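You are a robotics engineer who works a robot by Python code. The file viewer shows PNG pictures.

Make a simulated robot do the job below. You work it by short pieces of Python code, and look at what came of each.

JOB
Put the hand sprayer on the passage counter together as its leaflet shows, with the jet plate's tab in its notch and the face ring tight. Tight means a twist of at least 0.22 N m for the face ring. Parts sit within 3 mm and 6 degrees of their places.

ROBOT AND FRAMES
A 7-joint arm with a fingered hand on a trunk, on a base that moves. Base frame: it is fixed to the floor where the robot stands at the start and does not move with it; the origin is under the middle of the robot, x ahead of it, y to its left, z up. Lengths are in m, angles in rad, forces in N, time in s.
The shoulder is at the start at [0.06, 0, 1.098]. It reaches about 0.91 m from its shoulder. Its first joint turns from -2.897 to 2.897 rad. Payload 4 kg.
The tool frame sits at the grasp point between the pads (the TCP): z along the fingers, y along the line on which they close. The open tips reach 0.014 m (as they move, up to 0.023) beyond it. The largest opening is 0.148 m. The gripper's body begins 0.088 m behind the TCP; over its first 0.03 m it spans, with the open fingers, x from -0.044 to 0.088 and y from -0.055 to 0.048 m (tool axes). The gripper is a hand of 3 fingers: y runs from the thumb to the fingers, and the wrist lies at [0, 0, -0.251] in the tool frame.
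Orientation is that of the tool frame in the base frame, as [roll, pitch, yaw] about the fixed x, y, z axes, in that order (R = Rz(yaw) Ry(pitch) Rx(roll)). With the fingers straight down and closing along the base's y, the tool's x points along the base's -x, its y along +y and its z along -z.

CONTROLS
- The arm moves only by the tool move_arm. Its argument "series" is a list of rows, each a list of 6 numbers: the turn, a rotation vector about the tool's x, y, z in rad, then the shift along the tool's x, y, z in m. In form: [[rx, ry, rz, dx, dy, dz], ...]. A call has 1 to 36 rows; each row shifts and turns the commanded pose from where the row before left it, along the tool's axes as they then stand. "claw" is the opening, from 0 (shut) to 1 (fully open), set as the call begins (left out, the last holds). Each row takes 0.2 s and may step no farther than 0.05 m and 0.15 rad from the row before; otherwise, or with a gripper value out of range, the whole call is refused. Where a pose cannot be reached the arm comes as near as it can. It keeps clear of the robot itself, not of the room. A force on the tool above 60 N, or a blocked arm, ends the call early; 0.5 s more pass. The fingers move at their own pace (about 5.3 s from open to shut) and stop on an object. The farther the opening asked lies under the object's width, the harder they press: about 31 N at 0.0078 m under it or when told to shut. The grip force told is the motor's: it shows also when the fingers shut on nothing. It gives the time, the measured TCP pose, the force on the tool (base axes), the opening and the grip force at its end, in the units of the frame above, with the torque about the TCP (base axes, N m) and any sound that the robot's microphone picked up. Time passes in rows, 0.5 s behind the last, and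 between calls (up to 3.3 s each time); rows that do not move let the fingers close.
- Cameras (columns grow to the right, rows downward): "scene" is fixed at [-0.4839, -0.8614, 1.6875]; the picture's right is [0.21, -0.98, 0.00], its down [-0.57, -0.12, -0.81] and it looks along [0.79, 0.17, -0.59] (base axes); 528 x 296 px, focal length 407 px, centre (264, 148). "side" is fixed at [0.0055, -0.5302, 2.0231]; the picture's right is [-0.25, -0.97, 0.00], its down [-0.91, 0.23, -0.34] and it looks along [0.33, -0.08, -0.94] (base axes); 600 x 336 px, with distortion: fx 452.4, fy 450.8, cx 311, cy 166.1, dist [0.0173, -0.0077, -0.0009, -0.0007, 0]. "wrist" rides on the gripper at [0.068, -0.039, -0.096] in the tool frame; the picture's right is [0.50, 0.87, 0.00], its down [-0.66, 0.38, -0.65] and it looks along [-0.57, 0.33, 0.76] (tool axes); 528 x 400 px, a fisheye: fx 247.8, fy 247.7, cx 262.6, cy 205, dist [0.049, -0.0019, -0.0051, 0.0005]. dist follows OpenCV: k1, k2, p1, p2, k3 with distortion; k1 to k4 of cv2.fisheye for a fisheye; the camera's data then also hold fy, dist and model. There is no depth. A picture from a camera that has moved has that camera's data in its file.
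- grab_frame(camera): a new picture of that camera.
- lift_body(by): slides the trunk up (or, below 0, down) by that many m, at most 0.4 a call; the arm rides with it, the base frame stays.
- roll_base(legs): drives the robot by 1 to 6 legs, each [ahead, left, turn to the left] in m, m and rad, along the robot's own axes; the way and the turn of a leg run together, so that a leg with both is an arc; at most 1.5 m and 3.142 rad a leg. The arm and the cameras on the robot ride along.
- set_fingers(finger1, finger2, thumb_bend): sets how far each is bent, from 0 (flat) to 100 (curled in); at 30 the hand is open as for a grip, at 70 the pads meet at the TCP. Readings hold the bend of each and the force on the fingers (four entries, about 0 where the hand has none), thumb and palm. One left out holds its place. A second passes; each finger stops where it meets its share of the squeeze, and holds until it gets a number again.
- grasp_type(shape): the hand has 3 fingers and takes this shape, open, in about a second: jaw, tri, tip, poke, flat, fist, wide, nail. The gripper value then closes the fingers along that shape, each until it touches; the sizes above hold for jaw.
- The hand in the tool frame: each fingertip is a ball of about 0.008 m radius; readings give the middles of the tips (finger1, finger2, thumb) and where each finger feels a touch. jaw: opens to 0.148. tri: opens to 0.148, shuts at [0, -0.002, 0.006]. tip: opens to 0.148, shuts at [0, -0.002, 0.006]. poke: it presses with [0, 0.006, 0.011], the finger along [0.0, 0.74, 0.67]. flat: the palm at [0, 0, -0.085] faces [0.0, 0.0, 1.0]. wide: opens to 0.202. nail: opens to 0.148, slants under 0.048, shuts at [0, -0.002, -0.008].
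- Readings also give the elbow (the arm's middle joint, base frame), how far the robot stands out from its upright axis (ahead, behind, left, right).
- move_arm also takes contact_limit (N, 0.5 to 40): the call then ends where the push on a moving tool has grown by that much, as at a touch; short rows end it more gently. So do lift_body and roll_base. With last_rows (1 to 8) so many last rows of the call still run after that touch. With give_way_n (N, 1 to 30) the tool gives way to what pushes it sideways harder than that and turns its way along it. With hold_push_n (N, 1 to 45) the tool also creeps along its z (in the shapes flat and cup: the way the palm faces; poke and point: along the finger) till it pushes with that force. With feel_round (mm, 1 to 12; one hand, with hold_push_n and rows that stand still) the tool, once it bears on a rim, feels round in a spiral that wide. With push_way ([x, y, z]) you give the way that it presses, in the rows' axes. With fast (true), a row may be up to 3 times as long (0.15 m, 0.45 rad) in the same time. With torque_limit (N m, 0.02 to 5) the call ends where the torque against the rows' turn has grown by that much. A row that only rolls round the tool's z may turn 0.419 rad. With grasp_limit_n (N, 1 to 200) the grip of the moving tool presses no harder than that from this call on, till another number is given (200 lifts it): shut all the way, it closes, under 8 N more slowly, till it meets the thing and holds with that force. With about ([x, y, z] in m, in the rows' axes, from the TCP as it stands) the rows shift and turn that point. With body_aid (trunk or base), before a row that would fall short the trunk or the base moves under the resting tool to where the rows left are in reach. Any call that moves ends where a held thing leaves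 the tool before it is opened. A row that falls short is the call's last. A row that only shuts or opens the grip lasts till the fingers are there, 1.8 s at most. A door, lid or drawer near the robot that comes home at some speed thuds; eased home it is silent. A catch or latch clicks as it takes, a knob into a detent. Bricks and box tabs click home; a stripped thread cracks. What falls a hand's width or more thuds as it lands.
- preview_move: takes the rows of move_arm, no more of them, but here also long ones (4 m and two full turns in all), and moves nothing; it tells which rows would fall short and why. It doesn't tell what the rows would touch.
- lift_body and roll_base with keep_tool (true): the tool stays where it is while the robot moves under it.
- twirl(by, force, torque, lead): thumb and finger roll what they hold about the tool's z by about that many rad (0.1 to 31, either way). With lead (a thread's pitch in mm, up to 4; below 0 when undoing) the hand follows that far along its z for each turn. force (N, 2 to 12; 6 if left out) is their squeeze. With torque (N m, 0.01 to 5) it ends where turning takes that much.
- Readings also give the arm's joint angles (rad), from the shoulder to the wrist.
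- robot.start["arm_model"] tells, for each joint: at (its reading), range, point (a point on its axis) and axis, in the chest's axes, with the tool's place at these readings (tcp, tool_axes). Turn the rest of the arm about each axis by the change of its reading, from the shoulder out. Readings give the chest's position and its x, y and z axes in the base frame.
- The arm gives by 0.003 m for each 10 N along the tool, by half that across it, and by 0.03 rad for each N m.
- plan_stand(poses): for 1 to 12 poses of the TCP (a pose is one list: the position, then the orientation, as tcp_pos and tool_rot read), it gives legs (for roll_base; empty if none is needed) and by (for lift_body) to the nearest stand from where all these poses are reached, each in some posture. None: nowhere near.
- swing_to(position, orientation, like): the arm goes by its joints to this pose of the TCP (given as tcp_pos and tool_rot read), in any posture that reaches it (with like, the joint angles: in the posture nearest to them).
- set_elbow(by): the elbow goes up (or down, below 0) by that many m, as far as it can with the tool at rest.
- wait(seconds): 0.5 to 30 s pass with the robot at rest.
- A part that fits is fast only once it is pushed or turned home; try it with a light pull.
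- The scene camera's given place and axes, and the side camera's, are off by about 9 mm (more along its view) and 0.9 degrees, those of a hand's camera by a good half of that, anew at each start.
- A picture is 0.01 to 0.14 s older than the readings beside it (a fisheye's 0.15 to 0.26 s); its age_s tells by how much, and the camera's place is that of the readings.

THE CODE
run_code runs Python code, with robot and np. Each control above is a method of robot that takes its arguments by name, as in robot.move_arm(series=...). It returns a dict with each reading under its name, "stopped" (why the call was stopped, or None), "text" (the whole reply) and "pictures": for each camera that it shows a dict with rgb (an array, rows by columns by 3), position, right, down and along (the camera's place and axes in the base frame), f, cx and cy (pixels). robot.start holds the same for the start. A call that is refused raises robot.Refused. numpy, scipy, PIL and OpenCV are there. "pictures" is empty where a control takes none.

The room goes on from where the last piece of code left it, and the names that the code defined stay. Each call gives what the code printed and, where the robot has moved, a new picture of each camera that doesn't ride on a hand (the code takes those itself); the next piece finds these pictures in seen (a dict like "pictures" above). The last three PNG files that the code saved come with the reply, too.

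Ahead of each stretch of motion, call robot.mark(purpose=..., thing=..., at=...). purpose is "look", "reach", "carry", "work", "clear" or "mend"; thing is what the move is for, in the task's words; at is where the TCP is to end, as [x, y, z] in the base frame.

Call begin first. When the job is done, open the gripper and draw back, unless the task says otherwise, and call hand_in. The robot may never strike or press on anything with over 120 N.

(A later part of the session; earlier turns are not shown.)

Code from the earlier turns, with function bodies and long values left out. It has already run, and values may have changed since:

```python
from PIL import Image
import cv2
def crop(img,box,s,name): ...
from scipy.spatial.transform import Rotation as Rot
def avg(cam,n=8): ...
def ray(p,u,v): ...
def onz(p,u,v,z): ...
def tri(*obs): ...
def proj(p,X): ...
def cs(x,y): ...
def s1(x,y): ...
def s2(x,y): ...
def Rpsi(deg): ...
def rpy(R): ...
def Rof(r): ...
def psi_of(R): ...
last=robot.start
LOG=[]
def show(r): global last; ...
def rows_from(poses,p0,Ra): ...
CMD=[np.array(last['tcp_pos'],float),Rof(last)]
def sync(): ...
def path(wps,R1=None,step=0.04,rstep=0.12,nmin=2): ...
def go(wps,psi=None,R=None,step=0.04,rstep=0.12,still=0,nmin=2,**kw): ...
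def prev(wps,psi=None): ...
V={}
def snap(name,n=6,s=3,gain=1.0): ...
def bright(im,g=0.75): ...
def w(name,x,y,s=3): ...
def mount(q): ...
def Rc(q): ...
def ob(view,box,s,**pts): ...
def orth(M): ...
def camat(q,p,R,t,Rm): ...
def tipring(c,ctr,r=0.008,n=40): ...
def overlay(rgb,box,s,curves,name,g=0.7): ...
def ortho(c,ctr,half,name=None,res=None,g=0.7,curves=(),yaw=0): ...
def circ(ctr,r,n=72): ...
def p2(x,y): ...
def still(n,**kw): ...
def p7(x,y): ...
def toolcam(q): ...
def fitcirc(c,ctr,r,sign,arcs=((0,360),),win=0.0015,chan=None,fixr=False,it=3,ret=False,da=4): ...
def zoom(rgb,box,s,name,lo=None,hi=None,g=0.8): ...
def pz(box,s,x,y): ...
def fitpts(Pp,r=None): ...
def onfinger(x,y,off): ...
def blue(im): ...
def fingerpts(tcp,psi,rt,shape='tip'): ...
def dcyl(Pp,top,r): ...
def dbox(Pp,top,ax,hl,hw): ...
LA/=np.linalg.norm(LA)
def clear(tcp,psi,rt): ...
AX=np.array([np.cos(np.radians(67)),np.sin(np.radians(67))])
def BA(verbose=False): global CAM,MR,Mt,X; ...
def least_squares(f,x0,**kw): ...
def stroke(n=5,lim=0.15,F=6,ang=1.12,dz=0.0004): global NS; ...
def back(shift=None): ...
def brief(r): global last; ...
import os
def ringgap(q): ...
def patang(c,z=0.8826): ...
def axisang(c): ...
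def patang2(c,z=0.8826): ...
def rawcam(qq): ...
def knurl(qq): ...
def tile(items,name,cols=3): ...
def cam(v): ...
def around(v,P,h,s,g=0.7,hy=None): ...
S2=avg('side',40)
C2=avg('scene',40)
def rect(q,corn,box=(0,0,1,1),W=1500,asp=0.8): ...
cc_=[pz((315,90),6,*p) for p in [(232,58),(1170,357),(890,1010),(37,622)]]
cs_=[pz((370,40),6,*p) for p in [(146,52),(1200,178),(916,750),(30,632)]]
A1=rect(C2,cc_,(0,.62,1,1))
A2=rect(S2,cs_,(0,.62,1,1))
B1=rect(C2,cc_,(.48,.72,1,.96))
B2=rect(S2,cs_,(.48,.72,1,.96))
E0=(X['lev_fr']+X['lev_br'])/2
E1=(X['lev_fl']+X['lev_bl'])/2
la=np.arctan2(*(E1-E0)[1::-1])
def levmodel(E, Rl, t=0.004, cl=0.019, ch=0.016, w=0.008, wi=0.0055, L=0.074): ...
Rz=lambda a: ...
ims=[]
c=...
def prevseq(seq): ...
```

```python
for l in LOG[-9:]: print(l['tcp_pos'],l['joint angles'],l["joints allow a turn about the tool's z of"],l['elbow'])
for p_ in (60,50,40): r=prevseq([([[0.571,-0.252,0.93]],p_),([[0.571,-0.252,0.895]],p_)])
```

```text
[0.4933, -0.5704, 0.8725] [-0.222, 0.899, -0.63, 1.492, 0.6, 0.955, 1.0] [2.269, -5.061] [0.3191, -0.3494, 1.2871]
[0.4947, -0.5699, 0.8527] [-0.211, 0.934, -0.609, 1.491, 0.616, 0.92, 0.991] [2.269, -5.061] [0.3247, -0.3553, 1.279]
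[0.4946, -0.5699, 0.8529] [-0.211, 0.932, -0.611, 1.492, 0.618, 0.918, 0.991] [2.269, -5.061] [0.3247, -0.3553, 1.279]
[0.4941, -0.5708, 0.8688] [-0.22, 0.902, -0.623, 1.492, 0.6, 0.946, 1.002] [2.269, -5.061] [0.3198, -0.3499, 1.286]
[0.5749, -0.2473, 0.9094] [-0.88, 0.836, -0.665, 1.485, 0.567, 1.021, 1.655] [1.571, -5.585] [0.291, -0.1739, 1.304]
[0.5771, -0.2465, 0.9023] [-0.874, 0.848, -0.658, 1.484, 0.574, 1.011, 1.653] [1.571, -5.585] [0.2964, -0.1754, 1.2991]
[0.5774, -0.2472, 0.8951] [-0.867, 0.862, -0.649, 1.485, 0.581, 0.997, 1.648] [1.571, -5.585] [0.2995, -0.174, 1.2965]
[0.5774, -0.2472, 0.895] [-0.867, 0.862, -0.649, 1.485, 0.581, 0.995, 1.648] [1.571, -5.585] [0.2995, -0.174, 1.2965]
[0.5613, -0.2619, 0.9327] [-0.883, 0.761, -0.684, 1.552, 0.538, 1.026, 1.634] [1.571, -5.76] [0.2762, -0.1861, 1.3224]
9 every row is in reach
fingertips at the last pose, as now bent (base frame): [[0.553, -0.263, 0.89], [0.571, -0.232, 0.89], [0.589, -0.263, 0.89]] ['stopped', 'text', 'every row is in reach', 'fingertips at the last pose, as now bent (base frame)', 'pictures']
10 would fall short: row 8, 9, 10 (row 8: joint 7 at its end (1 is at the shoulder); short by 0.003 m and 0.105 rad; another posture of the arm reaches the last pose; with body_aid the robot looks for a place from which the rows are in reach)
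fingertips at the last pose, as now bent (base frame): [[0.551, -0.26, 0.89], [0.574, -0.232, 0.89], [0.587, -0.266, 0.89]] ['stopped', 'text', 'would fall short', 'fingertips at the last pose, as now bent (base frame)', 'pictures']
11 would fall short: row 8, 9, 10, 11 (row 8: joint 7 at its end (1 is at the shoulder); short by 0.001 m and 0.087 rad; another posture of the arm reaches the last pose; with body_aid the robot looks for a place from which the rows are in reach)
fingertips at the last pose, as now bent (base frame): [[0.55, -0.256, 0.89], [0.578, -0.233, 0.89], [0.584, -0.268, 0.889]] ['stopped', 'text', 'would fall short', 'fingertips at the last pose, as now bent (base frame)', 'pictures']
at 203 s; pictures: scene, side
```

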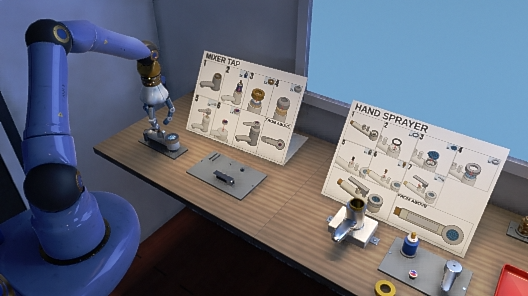

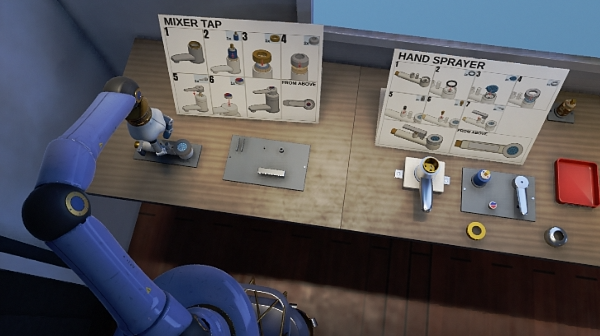

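```python
Rl=Rz(la);G=E0+Rl@[.0225,.0048,0];G[2]=0.8540;print(G)
robot.mark(purpose='reach',thing='lever',at=G.round(4).tolist())
r=go([[0.50,-0.39,0.93],[G[0]+0.005,G[1]+0.011,0.895],[G[0],G[1],0.874]],psi=66.9,claw=0.046/0.1482,rstep=0.14,still=2)
print(last['joint angles'])
q=snap('v53');zoom(q['rgb'],(205,130,325,230),11,'a.png',g=0.6)
c=rawcam(q)
for k in ['mat_bl','mat_fl','mat_fr','mat_br','scr_l','scr_r','lev_fr','lev_br','lev_fl','lev_bl']: print(k,((proj(c,X[k])[0]+.5)*3).round(),((proj(c,X[k])[0]+.5-[205,130])*11).round())
```

```text
[ 0.42214695 -0.5375524   0.854     ]
clock: 206.5 | tcp_pos: [0.4221, -0.5365, 0.8758] | tool_rot: [3.136, 0.004, -1.979] | contact_force: [-0.8, 0.5, 0.1] | mean force: [-0.23, -0.43, -0.33] | moment: [0.0, -0.02, -0.03] | finger_gap: 0.0463 | finger_force: 0.1 | finger forces: [0.0, 0.0, 0.0, 0.0, 0.0, 0.0] | fingertips: [[0.0262, 0.0145, 0.0063], [-0.0266, 0.0147, 0.0065], [0.0, -0.0309, 0.0052]] | psi 66.6
  meas-cmd mm [-0.   1.1  1.8] rot [ 0.0059  0.0036 -0.005 ]
[-0.487, 0.866, -0.953, 1.847, 0.885, 0.932, 2.272]
mat_bl [278. 675.] [-1235.  1046.]
mat_fl [652. 818.] [ 137. 1568.]
mat_fr [1124.  225.] [1865. -605.]
mat_br [ 474. -135.] [ -517. -1925.]
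scr_l [468. 746.] [-538. 1305.]
scr_r [804.  46.] [  694. -1261.]
lev_fr [865. 429.] [918. 142.]
lev_br [791. 385.] [647. -18.]
lev_fl [692. 674.] [ 283. 1041.]
lev_bl [631. 645.] [ 57. 934.]
at 207 s; pictures: scene, side, w.png, a.png
```

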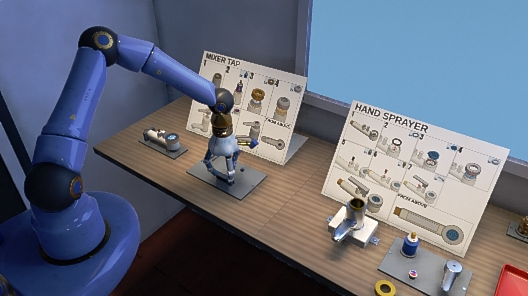

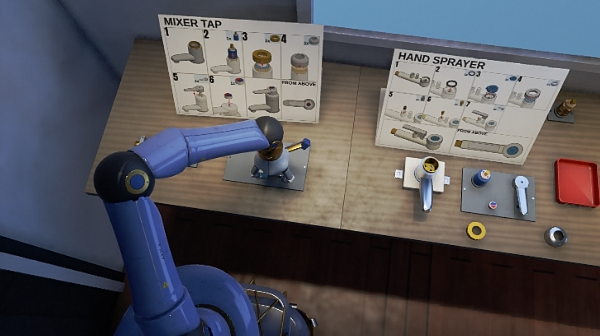

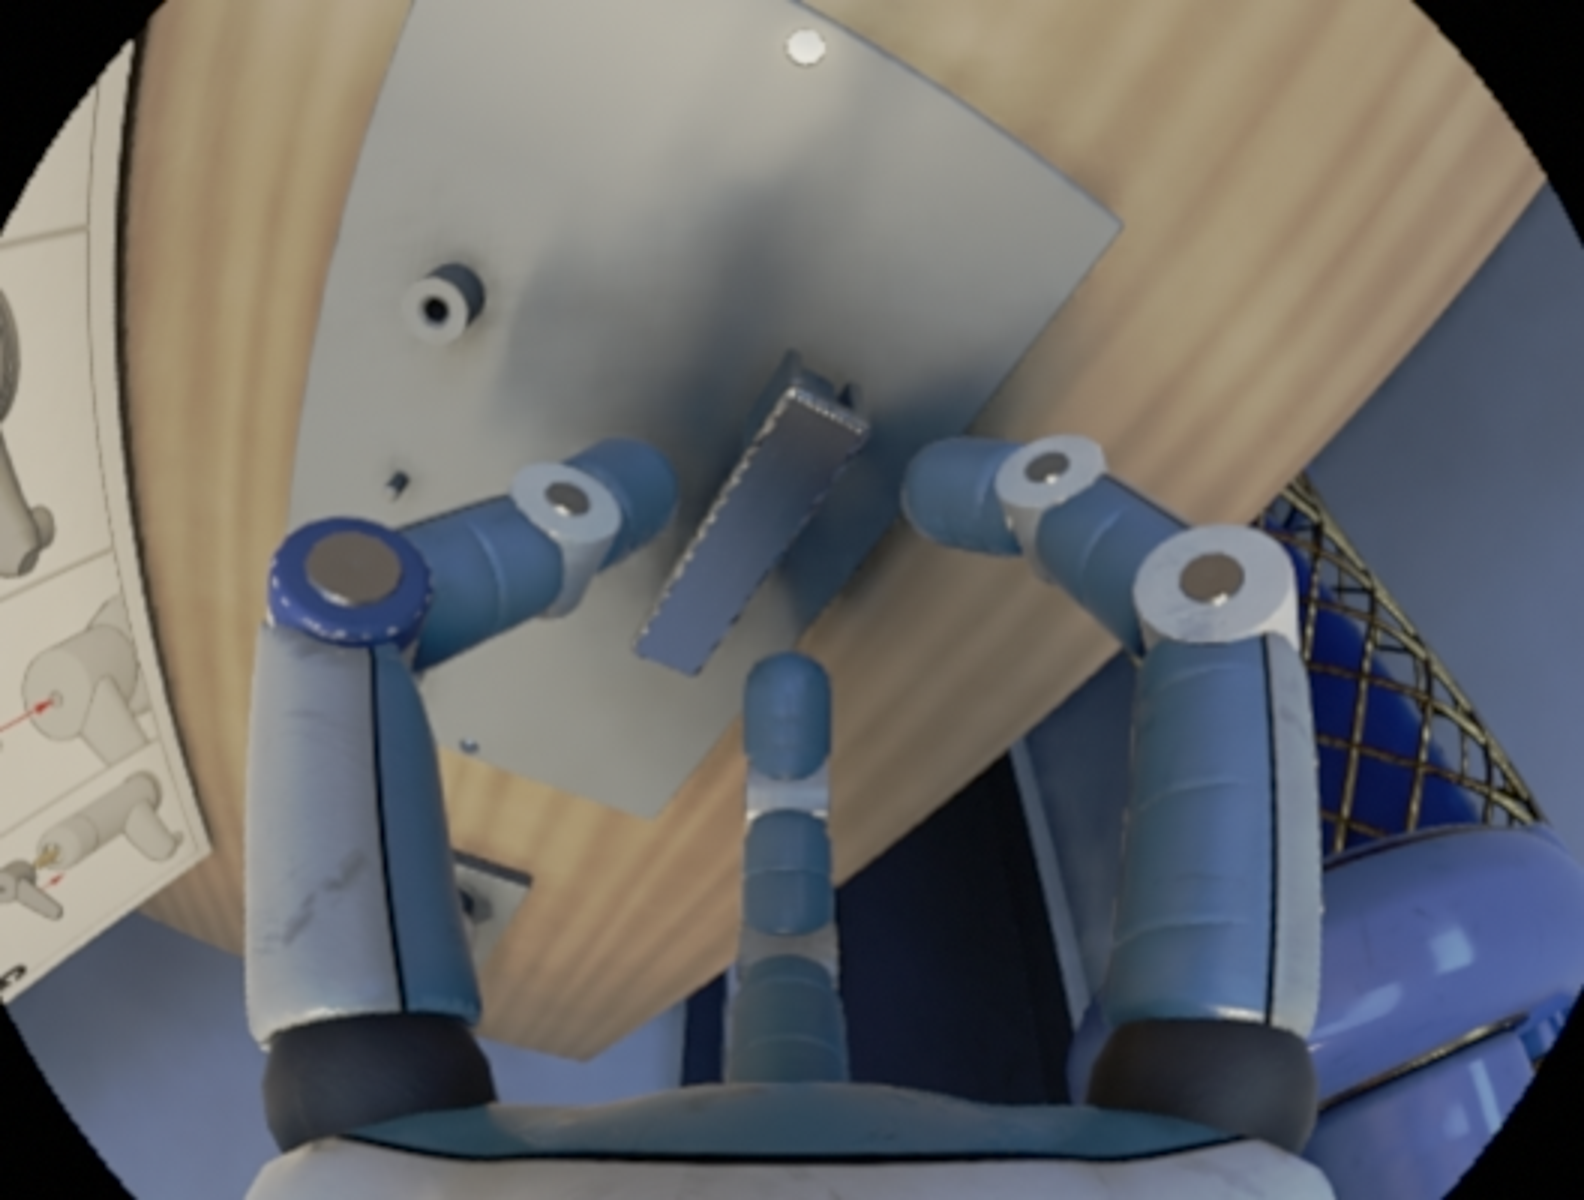

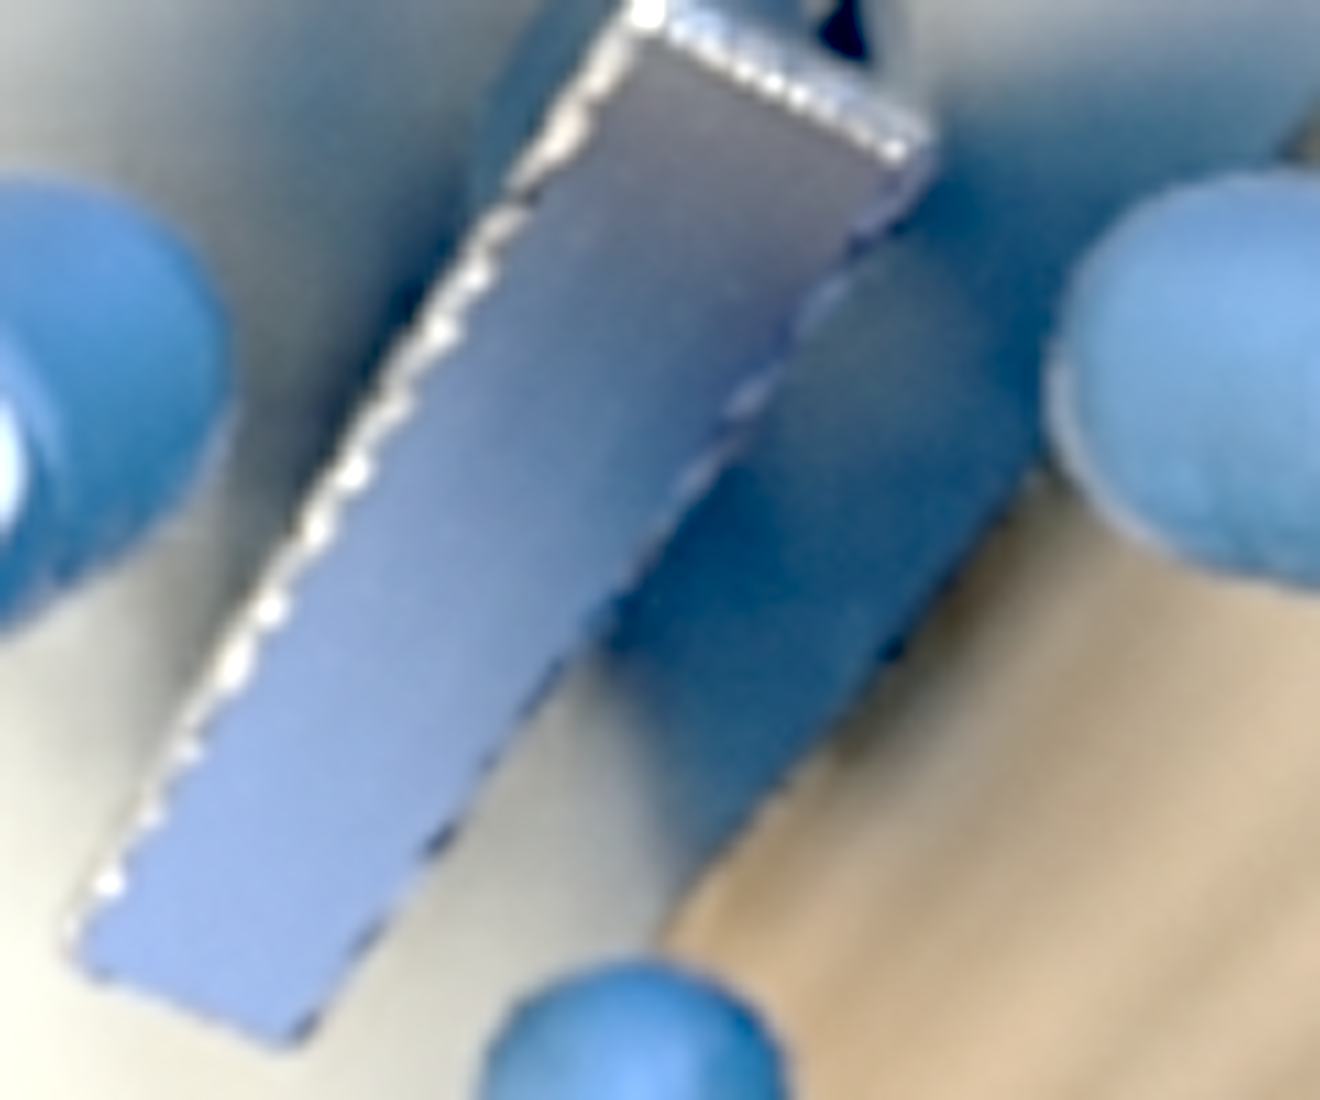

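```python
ob('v53',(0,0),3,mat_fl=(652,820),mat_fr=(1124,224),scr_l=(468,746),scr_r=(805,47))
ob('v53',(205,130),11,lev_fr=(925,152),lev_br=(645,8),lev_fl=(295,1050),lev_bl=(68,955))
BA()
c=CAM['v53'];print(c['tcp'].round(4),CMD[0].round(4))
for k in ['lev_fr','lev_br','lev_fl','lev_bl']: print(k,X[k].round(4),(c['R'].T@(X[k]-c['tcp'])*1e3).round(1))
E0=(X['lev_fr']+X['lev_br'])/2;E1=(X['lev_fl']+X['lev_bl'])/2;la=np.arctan2(*(E1-E0)[1::-1]);Rl=Rz(la)
G=E0+Rl@[.0225,.0048,0];G[2]=0.8540
err=c['tcp']-CMD[0];tgt=G-0.5*err;print(np.degrees(la),err,tgt)
r=go(tgt,psi=67.0,contact_limit=3,step=0.008,still=1)
q=snap('v54');zoom(q['rgb'],(195,120,325,250),9,'a.png',g=0.6)
```

```text
cost 381 832 mount [ 0.3 -1.1 -3.8  3.8  2.3 -7.4]
[ 0.4222 -0.5373  0.8744] [ 0.4221 -0.5376  0.874 ]
lev_fr [ 0.4103 -0.5567  0.8505] [22.6  3.  23.9]
lev_br [ 0.4251 -0.5632  0.8505] [ 22.6 -13.1  23.8]
lev_fl [ 0.4391 -0.4889  0.8504] [-51.1   3.6  24.2]
lev_bl [ 0.4539 -0.4951  0.8497] [-51.3 -12.5  24.8]
67.03779066023934 [1.34396033e-05 2.33292134e-04 3.87673124e-04] [ 0.42207064 -0.53745381  0.85380616]
clock: 207.7 | tcp_pos: [0.4212, -0.5373, 0.8541] | tool_rot: [3.134, 0.005, -1.976] | contact_force: [0.5, -0.6, 0.2] | moment: [-0.03, -0.02, -0.01] | finger_gap: 0.0463 | finger_force: 0.0 | finger forces: [0.0, 0.0, 0.0, 0.0, 0.1, 0.0] | fingertips: [[0.0262, 0.0145, 0.0063], [-0.0266, 0.0147, 0.0065], [0.0, -0.0309, 0.0052]] | psi 66.8
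  meas-cmd mm [-0.9  0.2  0.3] rot [ 0.0076  0.005  -0.0038]
at 208 s; pictures: scene, side, w.png, a.png
```

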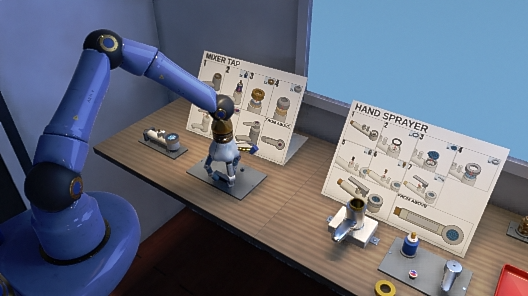

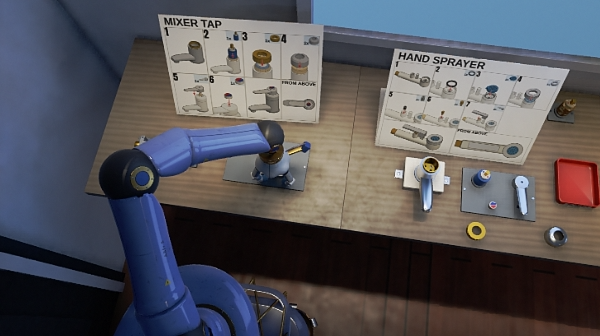

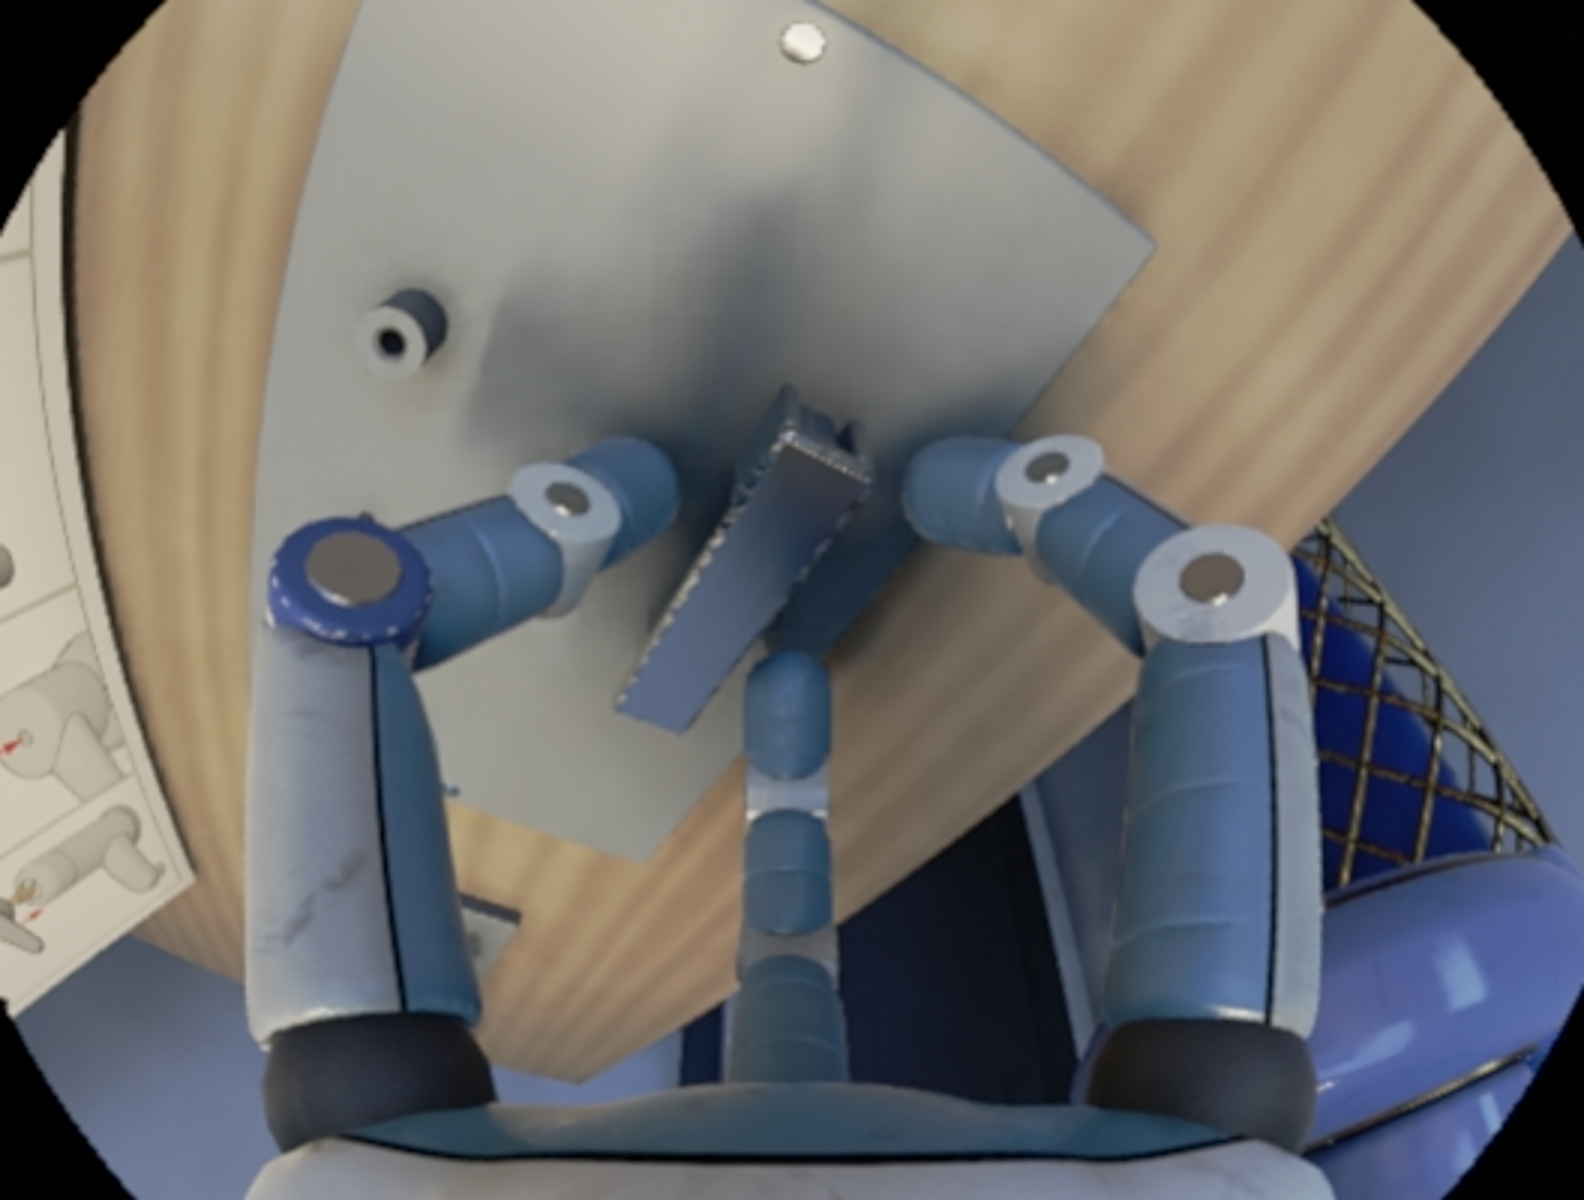

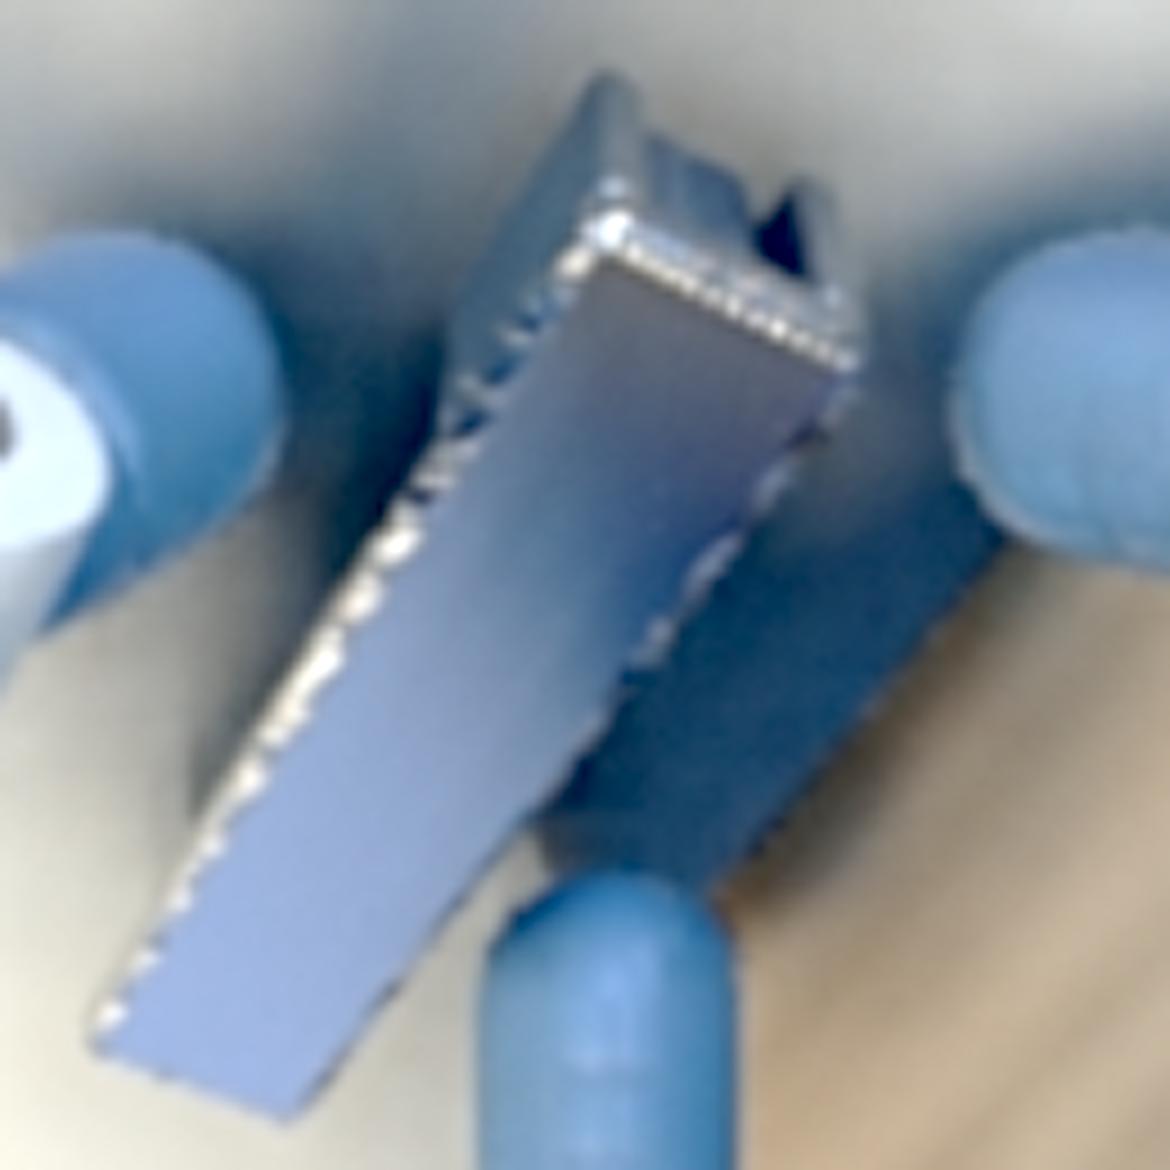

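```python
r=still(5,claw=0.008/0.1482,grasp_limit_n=7)
q=snap('v55');zoom(q['rgb'],(195,120,325,250),9,'a.png',g=0.6)
```

```text
clock: 209.5 | tcp_pos: [0.4211, -0.5374, 0.8544] | tool_rot: [3.137, 0.001, -1.977] | contact_force: [-0.2, 0.4, 0.6] | mean force: [0.16, -0.03, 0.05] | moment: [0.0, 0.01, -0.03] | finger_gap: 0.0222 | finger_force: 7.4 | finger forces: [3.7, 3.8, 0.0, 0.1, 7.5, 0.1] | fingertips: [[0.0117, 0.009, 0.0036], [-0.0114, 0.0087, 0.0041], [0.0006, -0.0203, 0.0063]] | touch: [[0.0112, 0.003, 0.0053], [-0.0124, 0.0024, 0.0037], [-0.0005, -0.0151, 0.0057]] | psi 66.7
at 210 s; pictures: scene, side, w.png, a.png
```

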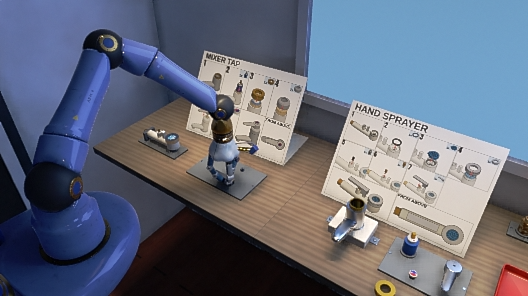

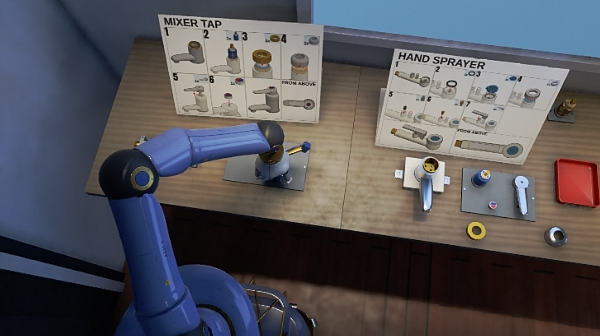

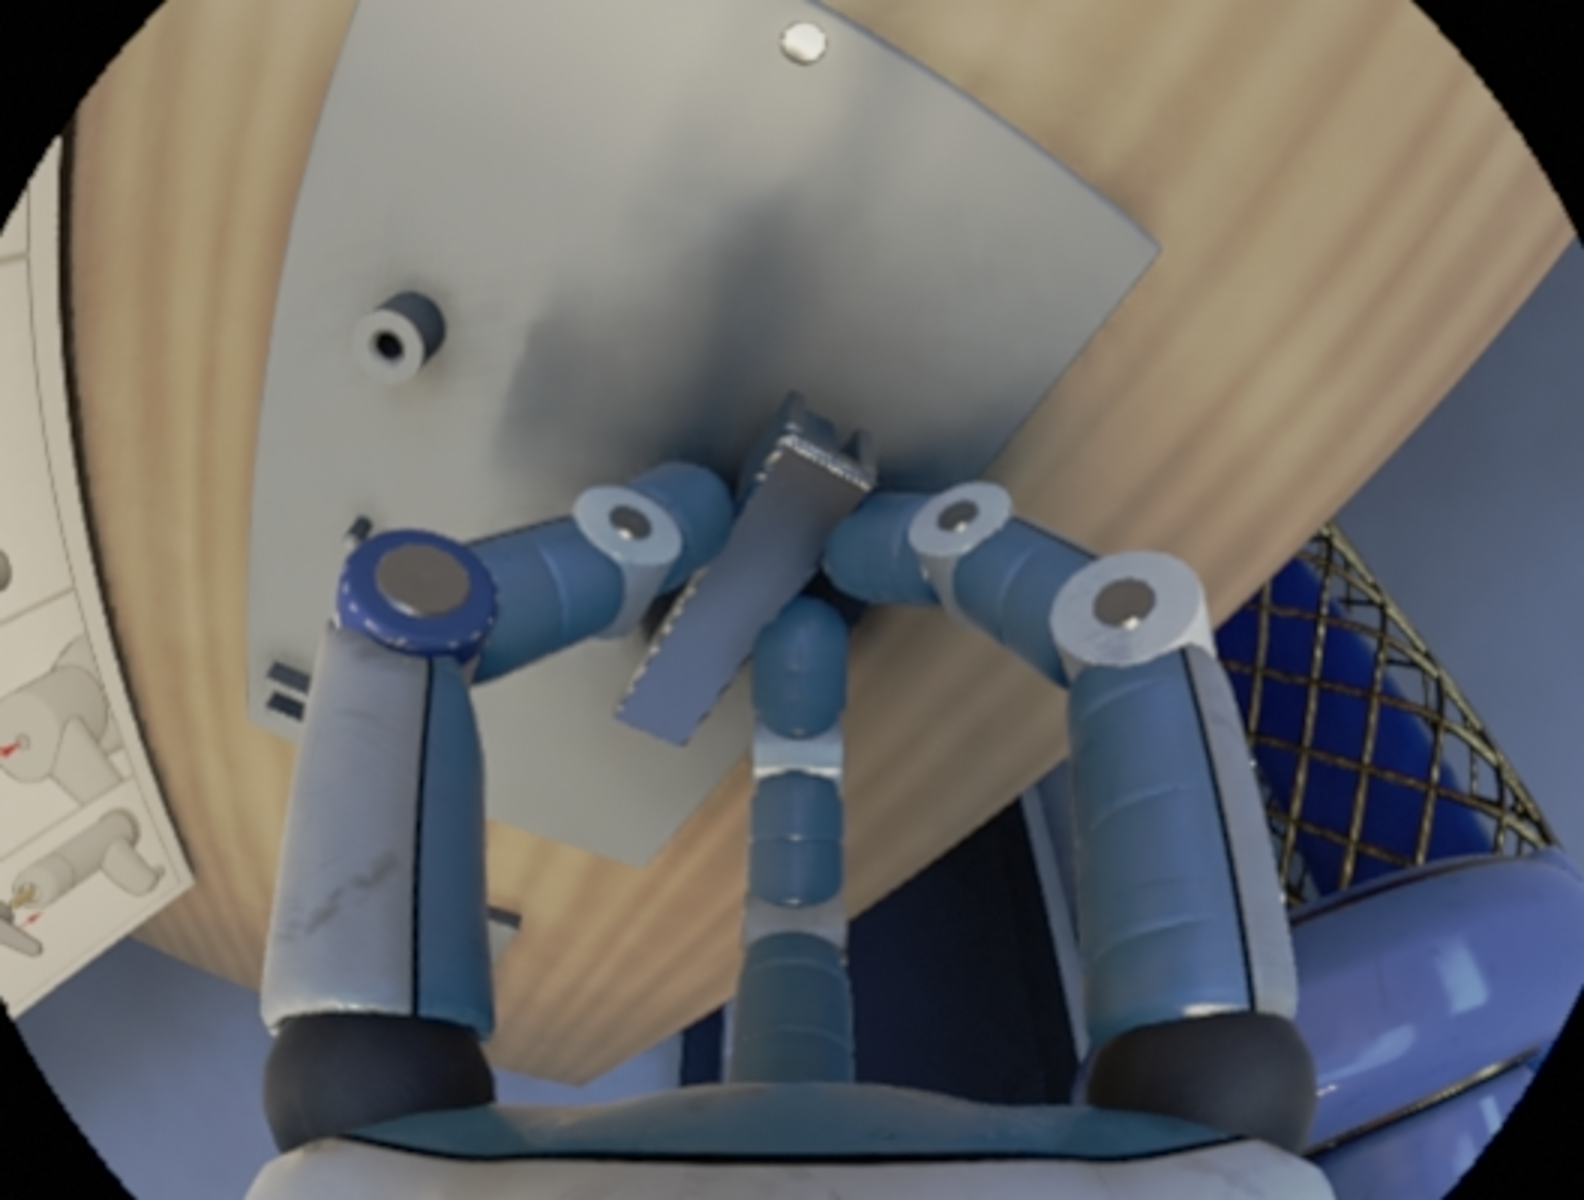

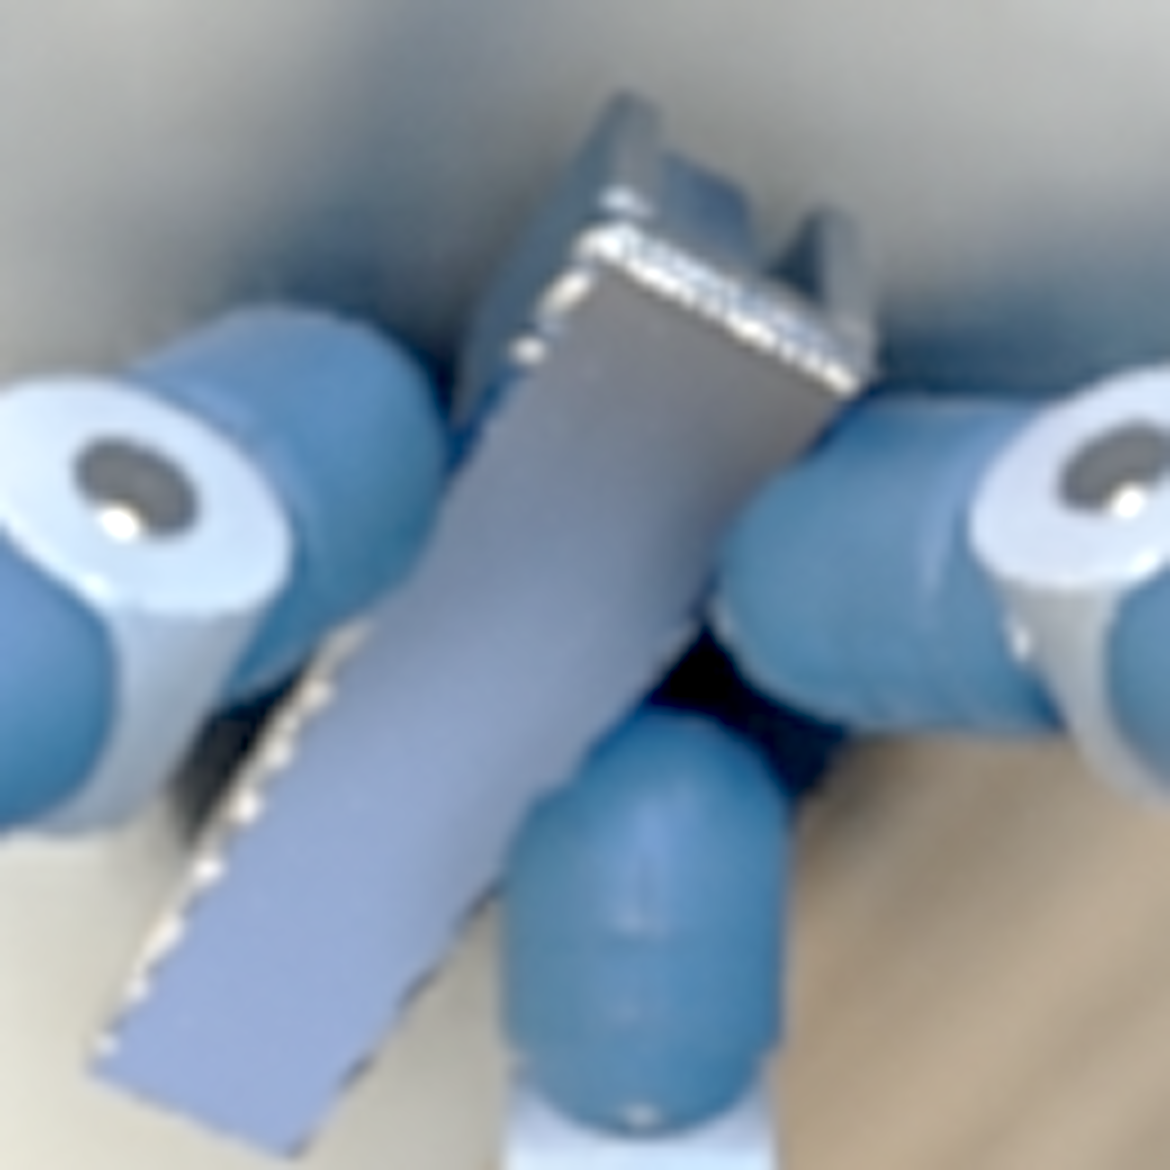

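```python
ob('v54',(0,0),3,mat_fl=(645,863),mat_fr=(1158,244),scr_r=(803,42))
ob('v54',(195,120),9,lev_fr=(860,365),lev_br=(607,222),lev_fl=(287,1122),lev_bl=(88,1042))
BA()
c=CAM['v54'];print(c['tcp'].round(4))
E0=(X['lev_fr']+X['lev_br'])/2;E1=(X['lev_fl']+X['lev_bl'])/2;la=np.arctan2(*(E1-E0)[1::-1]);Rl=Rz(la);E0[2]=0.8507
f54=dict(br=(610,228),fr=(850,365),fl=(287,1122),bl=(88,1042),cn=(605,72),cf=(808,176))
LM={}
for k,p in f54.items():
    u=pz((195,120),9,*p)
    if k in('cn','cf'):
        o,d=ray(c,*u);P3=o+d*((E0-o)@Rl[:,0])/(d@Rl[:,0])
    else: P3=onz(c,*u,0.8505)
    LM[k]=Rl.T@(P3-E0);print(k,(LM[k]*1e3).round(1))
Et0=c['R'].T@(E0-c['tcp']);Rt0=c['R'].T@Rl
def levfit(q,box,s,f,show=True):
    tc=toolcam(q);ks=list(f);U=np.array([pz(box,s,*f[k]) for k in ks]);M=np.array([LM[k] for k in ks])
    def res(x): return np.r_[(proj(tc,Et0+x[:3]+M@(Rt0@Rot.from_rotvec(x[3:]).as_matrix()).T)-U).ravel()/0.35,x[:3]/0.003]
    s_=least_squares(res,np.zeros(6),x_scale=1e-3);x=s_.x;sd=np.sqrt(np.diag(np.linalg.inv(s_.jac.T@s_.jac)))
    print('E tool',((Et0+x[:3])*1e3).round(1),'rot(along,left,up) deg',np.degrees(x[3:]).round(1),'sd',(sd[:3]*1e3).round(1),np.degrees(sd[3:]).round(1),'res',(s_.fun[:-3]*.35).round(1))
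    return Et0+x[:3],Rt0@Rot.from_rotvec(x[3:]).as_matrix()
print((Et0*1e3).round(1),Rt0.round(3))
Et,Rt=levfit(V['v55'],(195,120),9,dict(br=(605,238),fr=(853,388),fl=(292,1158),bl=(85,1070),cn=(632,94),cf=(833,210)))
tc=toolcam(V['v55']);overlay(V['v55']['rgb'],(195,120,325,255),9,[proj(tc,m) for m in levmodel(Et,Rt,t=.005,cl=.018,ch=.015)[:3]],'a.png',g=0.6)
```

```text
cost 394 852 mount [ 0.3 -1.1 -3.8  4.   2.4 -7.3]
[ 0.4213 -0.5371  0.8559]
br [-0.  -7.7 -0.2]
fr [ 0.6  7.7 -0.2]
fl [73.5  7.7 -0.2]
bl [72.9 -8.2 -0.2]
cn [  0.   -8.  -20.6]
cf [ -0.    6.5 -21.5]
[22.4 -5.8  5.1] [[-1.     0.006 -0.003]
 [ 0.006  1.     0.007]
 [ 0.003  0.007 -1.   ]]
E tool [22.7 -6.2  2.6] rot(along,left,up) deg [ 5.3 -0.4  0.6] sd [0.2 0.2 0.6] [0.5 0.3 0.2] res [ 0.2  0.   0.  -0.  -0.4  0.3  0.4 -0.3 -0.4  0.2  0.3 -0.2]
at 210 s; pictures: a.png
```

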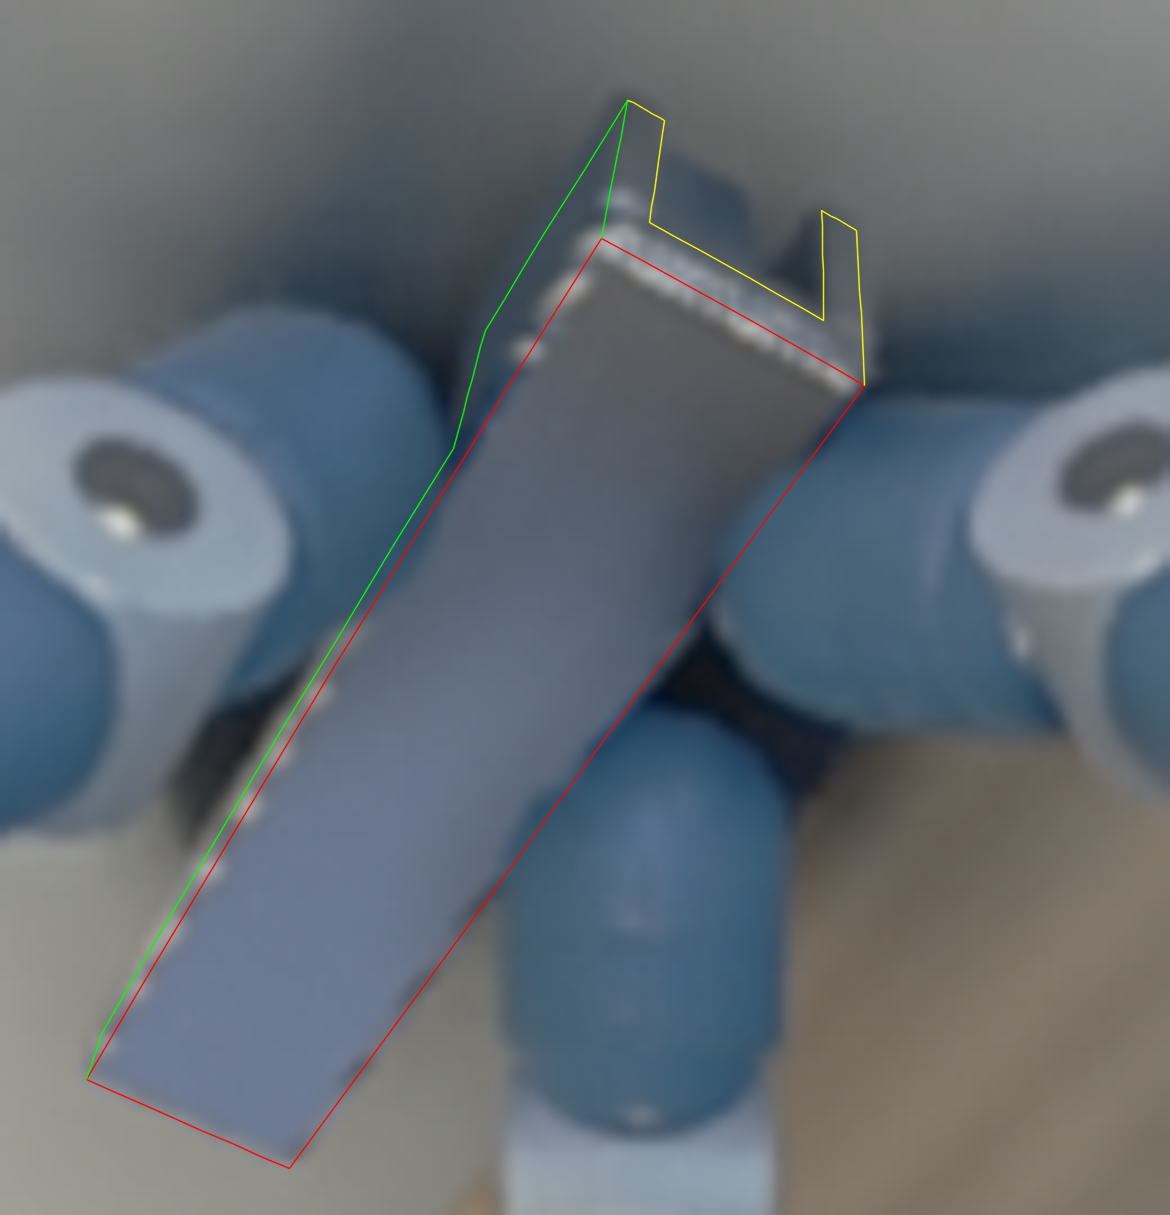

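```python
POST=np.mean([X[k] for k in ('po1','po2','po3','po4','post')],0);print(POST)
RL=Rz(np.radians(67.0))
def levpose(h,s=0.,l=0.):
    E=POST+RL@[-0.006+s,l,0.005+h];R=RL@Rt.T;return E-R@Et,R
p1,R1=levpose(0.020);p0,_=levpose(0);print(p1,p0,psi_of(R1))
up=CMD[0]+[0,0,0.022]
save=[CMD[0].copy(),CMD[1].copy()];rows=rows_from(path([up],None,0.04,0.12),*CMD);CMD[0]=up
wps=[[0.44,-0.505,0.915],[0.52,-0.35,0.945],p1+[-0.003,-0.007,0.018],p1]
rows+=rows_from(path(wps,R1,0.04,0.12),*CMD);CMD[0],CMD[1]=save
pv=robot.preview_move(series=rows);print(pv['text'])
if 'every row is in reach' in pv['text']:
    robot.mark(purpose='carry',thing='lever',at=p0.round(4).tolist())
    r=go(up,step=0.008)
    if not r['stopped'] and r['finger_gap']>0.015:
        r=go(wps,R=R1,still=3);print(last['joint angles'])
    q=snap('v56');zoom(q['rgb'],(195,120,325,255),9,'a.png',g=0.6)
```

```text
[ 0.56864002 -0.26854744  0.88956758]
[ 0.56968019 -0.25074186  0.91656068] [ 0.56968019 -0.25074186  0.89656068] 66.09651462278407
every row is in reach
fingertips at the last pose, as now bent (base frame): [[0.557, -0.258, 0.912], [0.566, -0.236, 0.912], [0.588, -0.259, 0.913]]
clock: 210.9 | tcp_pos: [0.42, -0.5386, 0.8773] | tool_rot: [3.137, 0.001, -1.977] | contact_force: [-0.7, 0.6, -0.4] | moment: [0.01, -0.02, 0.01] | finger_gap: 0.0208 | finger_force: 7.3 | finger forces: [4.1, 4.6, 0.0, 0.1, 8.8, 0.0] | fingertips: [[0.0124, 0.0085, 0.0046], [-0.0134, 0.0081, 0.0054], [0.0001, -0.0217, 0.0063]] | touch: [[0.0121, 0.0025, 0.0057], [-0.0132, 0.0031, 0.0044], [0.0004, -0.0151, 0.0059]] | psi 66.7
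  meas-cmd mm [-2.1 -1.1  1.5] rot [ 0.0027  0.0038 -0.0048]
clock: 213.8 | tcp_pos: [0.5706, -0.2518, 0.9182] | tool_rot: [-3.061, -0.003, -1.991] | contact_force: [-0.7, -0.1, 0.4] | mean force: [0.44, 0.07, -0.15] | moment: [-0.02, -0.02, 0.02] | finger_gap: 0.0212 | finger_force: 7.3 | finger forces: [4.4, 5.0, 0.0, 0.0, 9.4, 0.1] | fingertips: [[0.0124, 0.0085, 0.0046], [-0.0134, 0.0081, 0.0054], [-0.0007, -0.0202, 0.0061]] | touch: [[0.0127, 0.0026, 0.0048], [-0.014, 0.0034, 0.0049], [-0.0005, -0.015, 0.0057]] | psi 65.9
  meas-cmd mm [ 0.9 -1.1  1.6] rot [ 0.0021  0.0036 -0.003 ]
[-1.141, 0.962, -1.073, 1.6, 0.918, 1.072, 3.012]
at 214 s; pictures: scene, side, w.png, a.png
```

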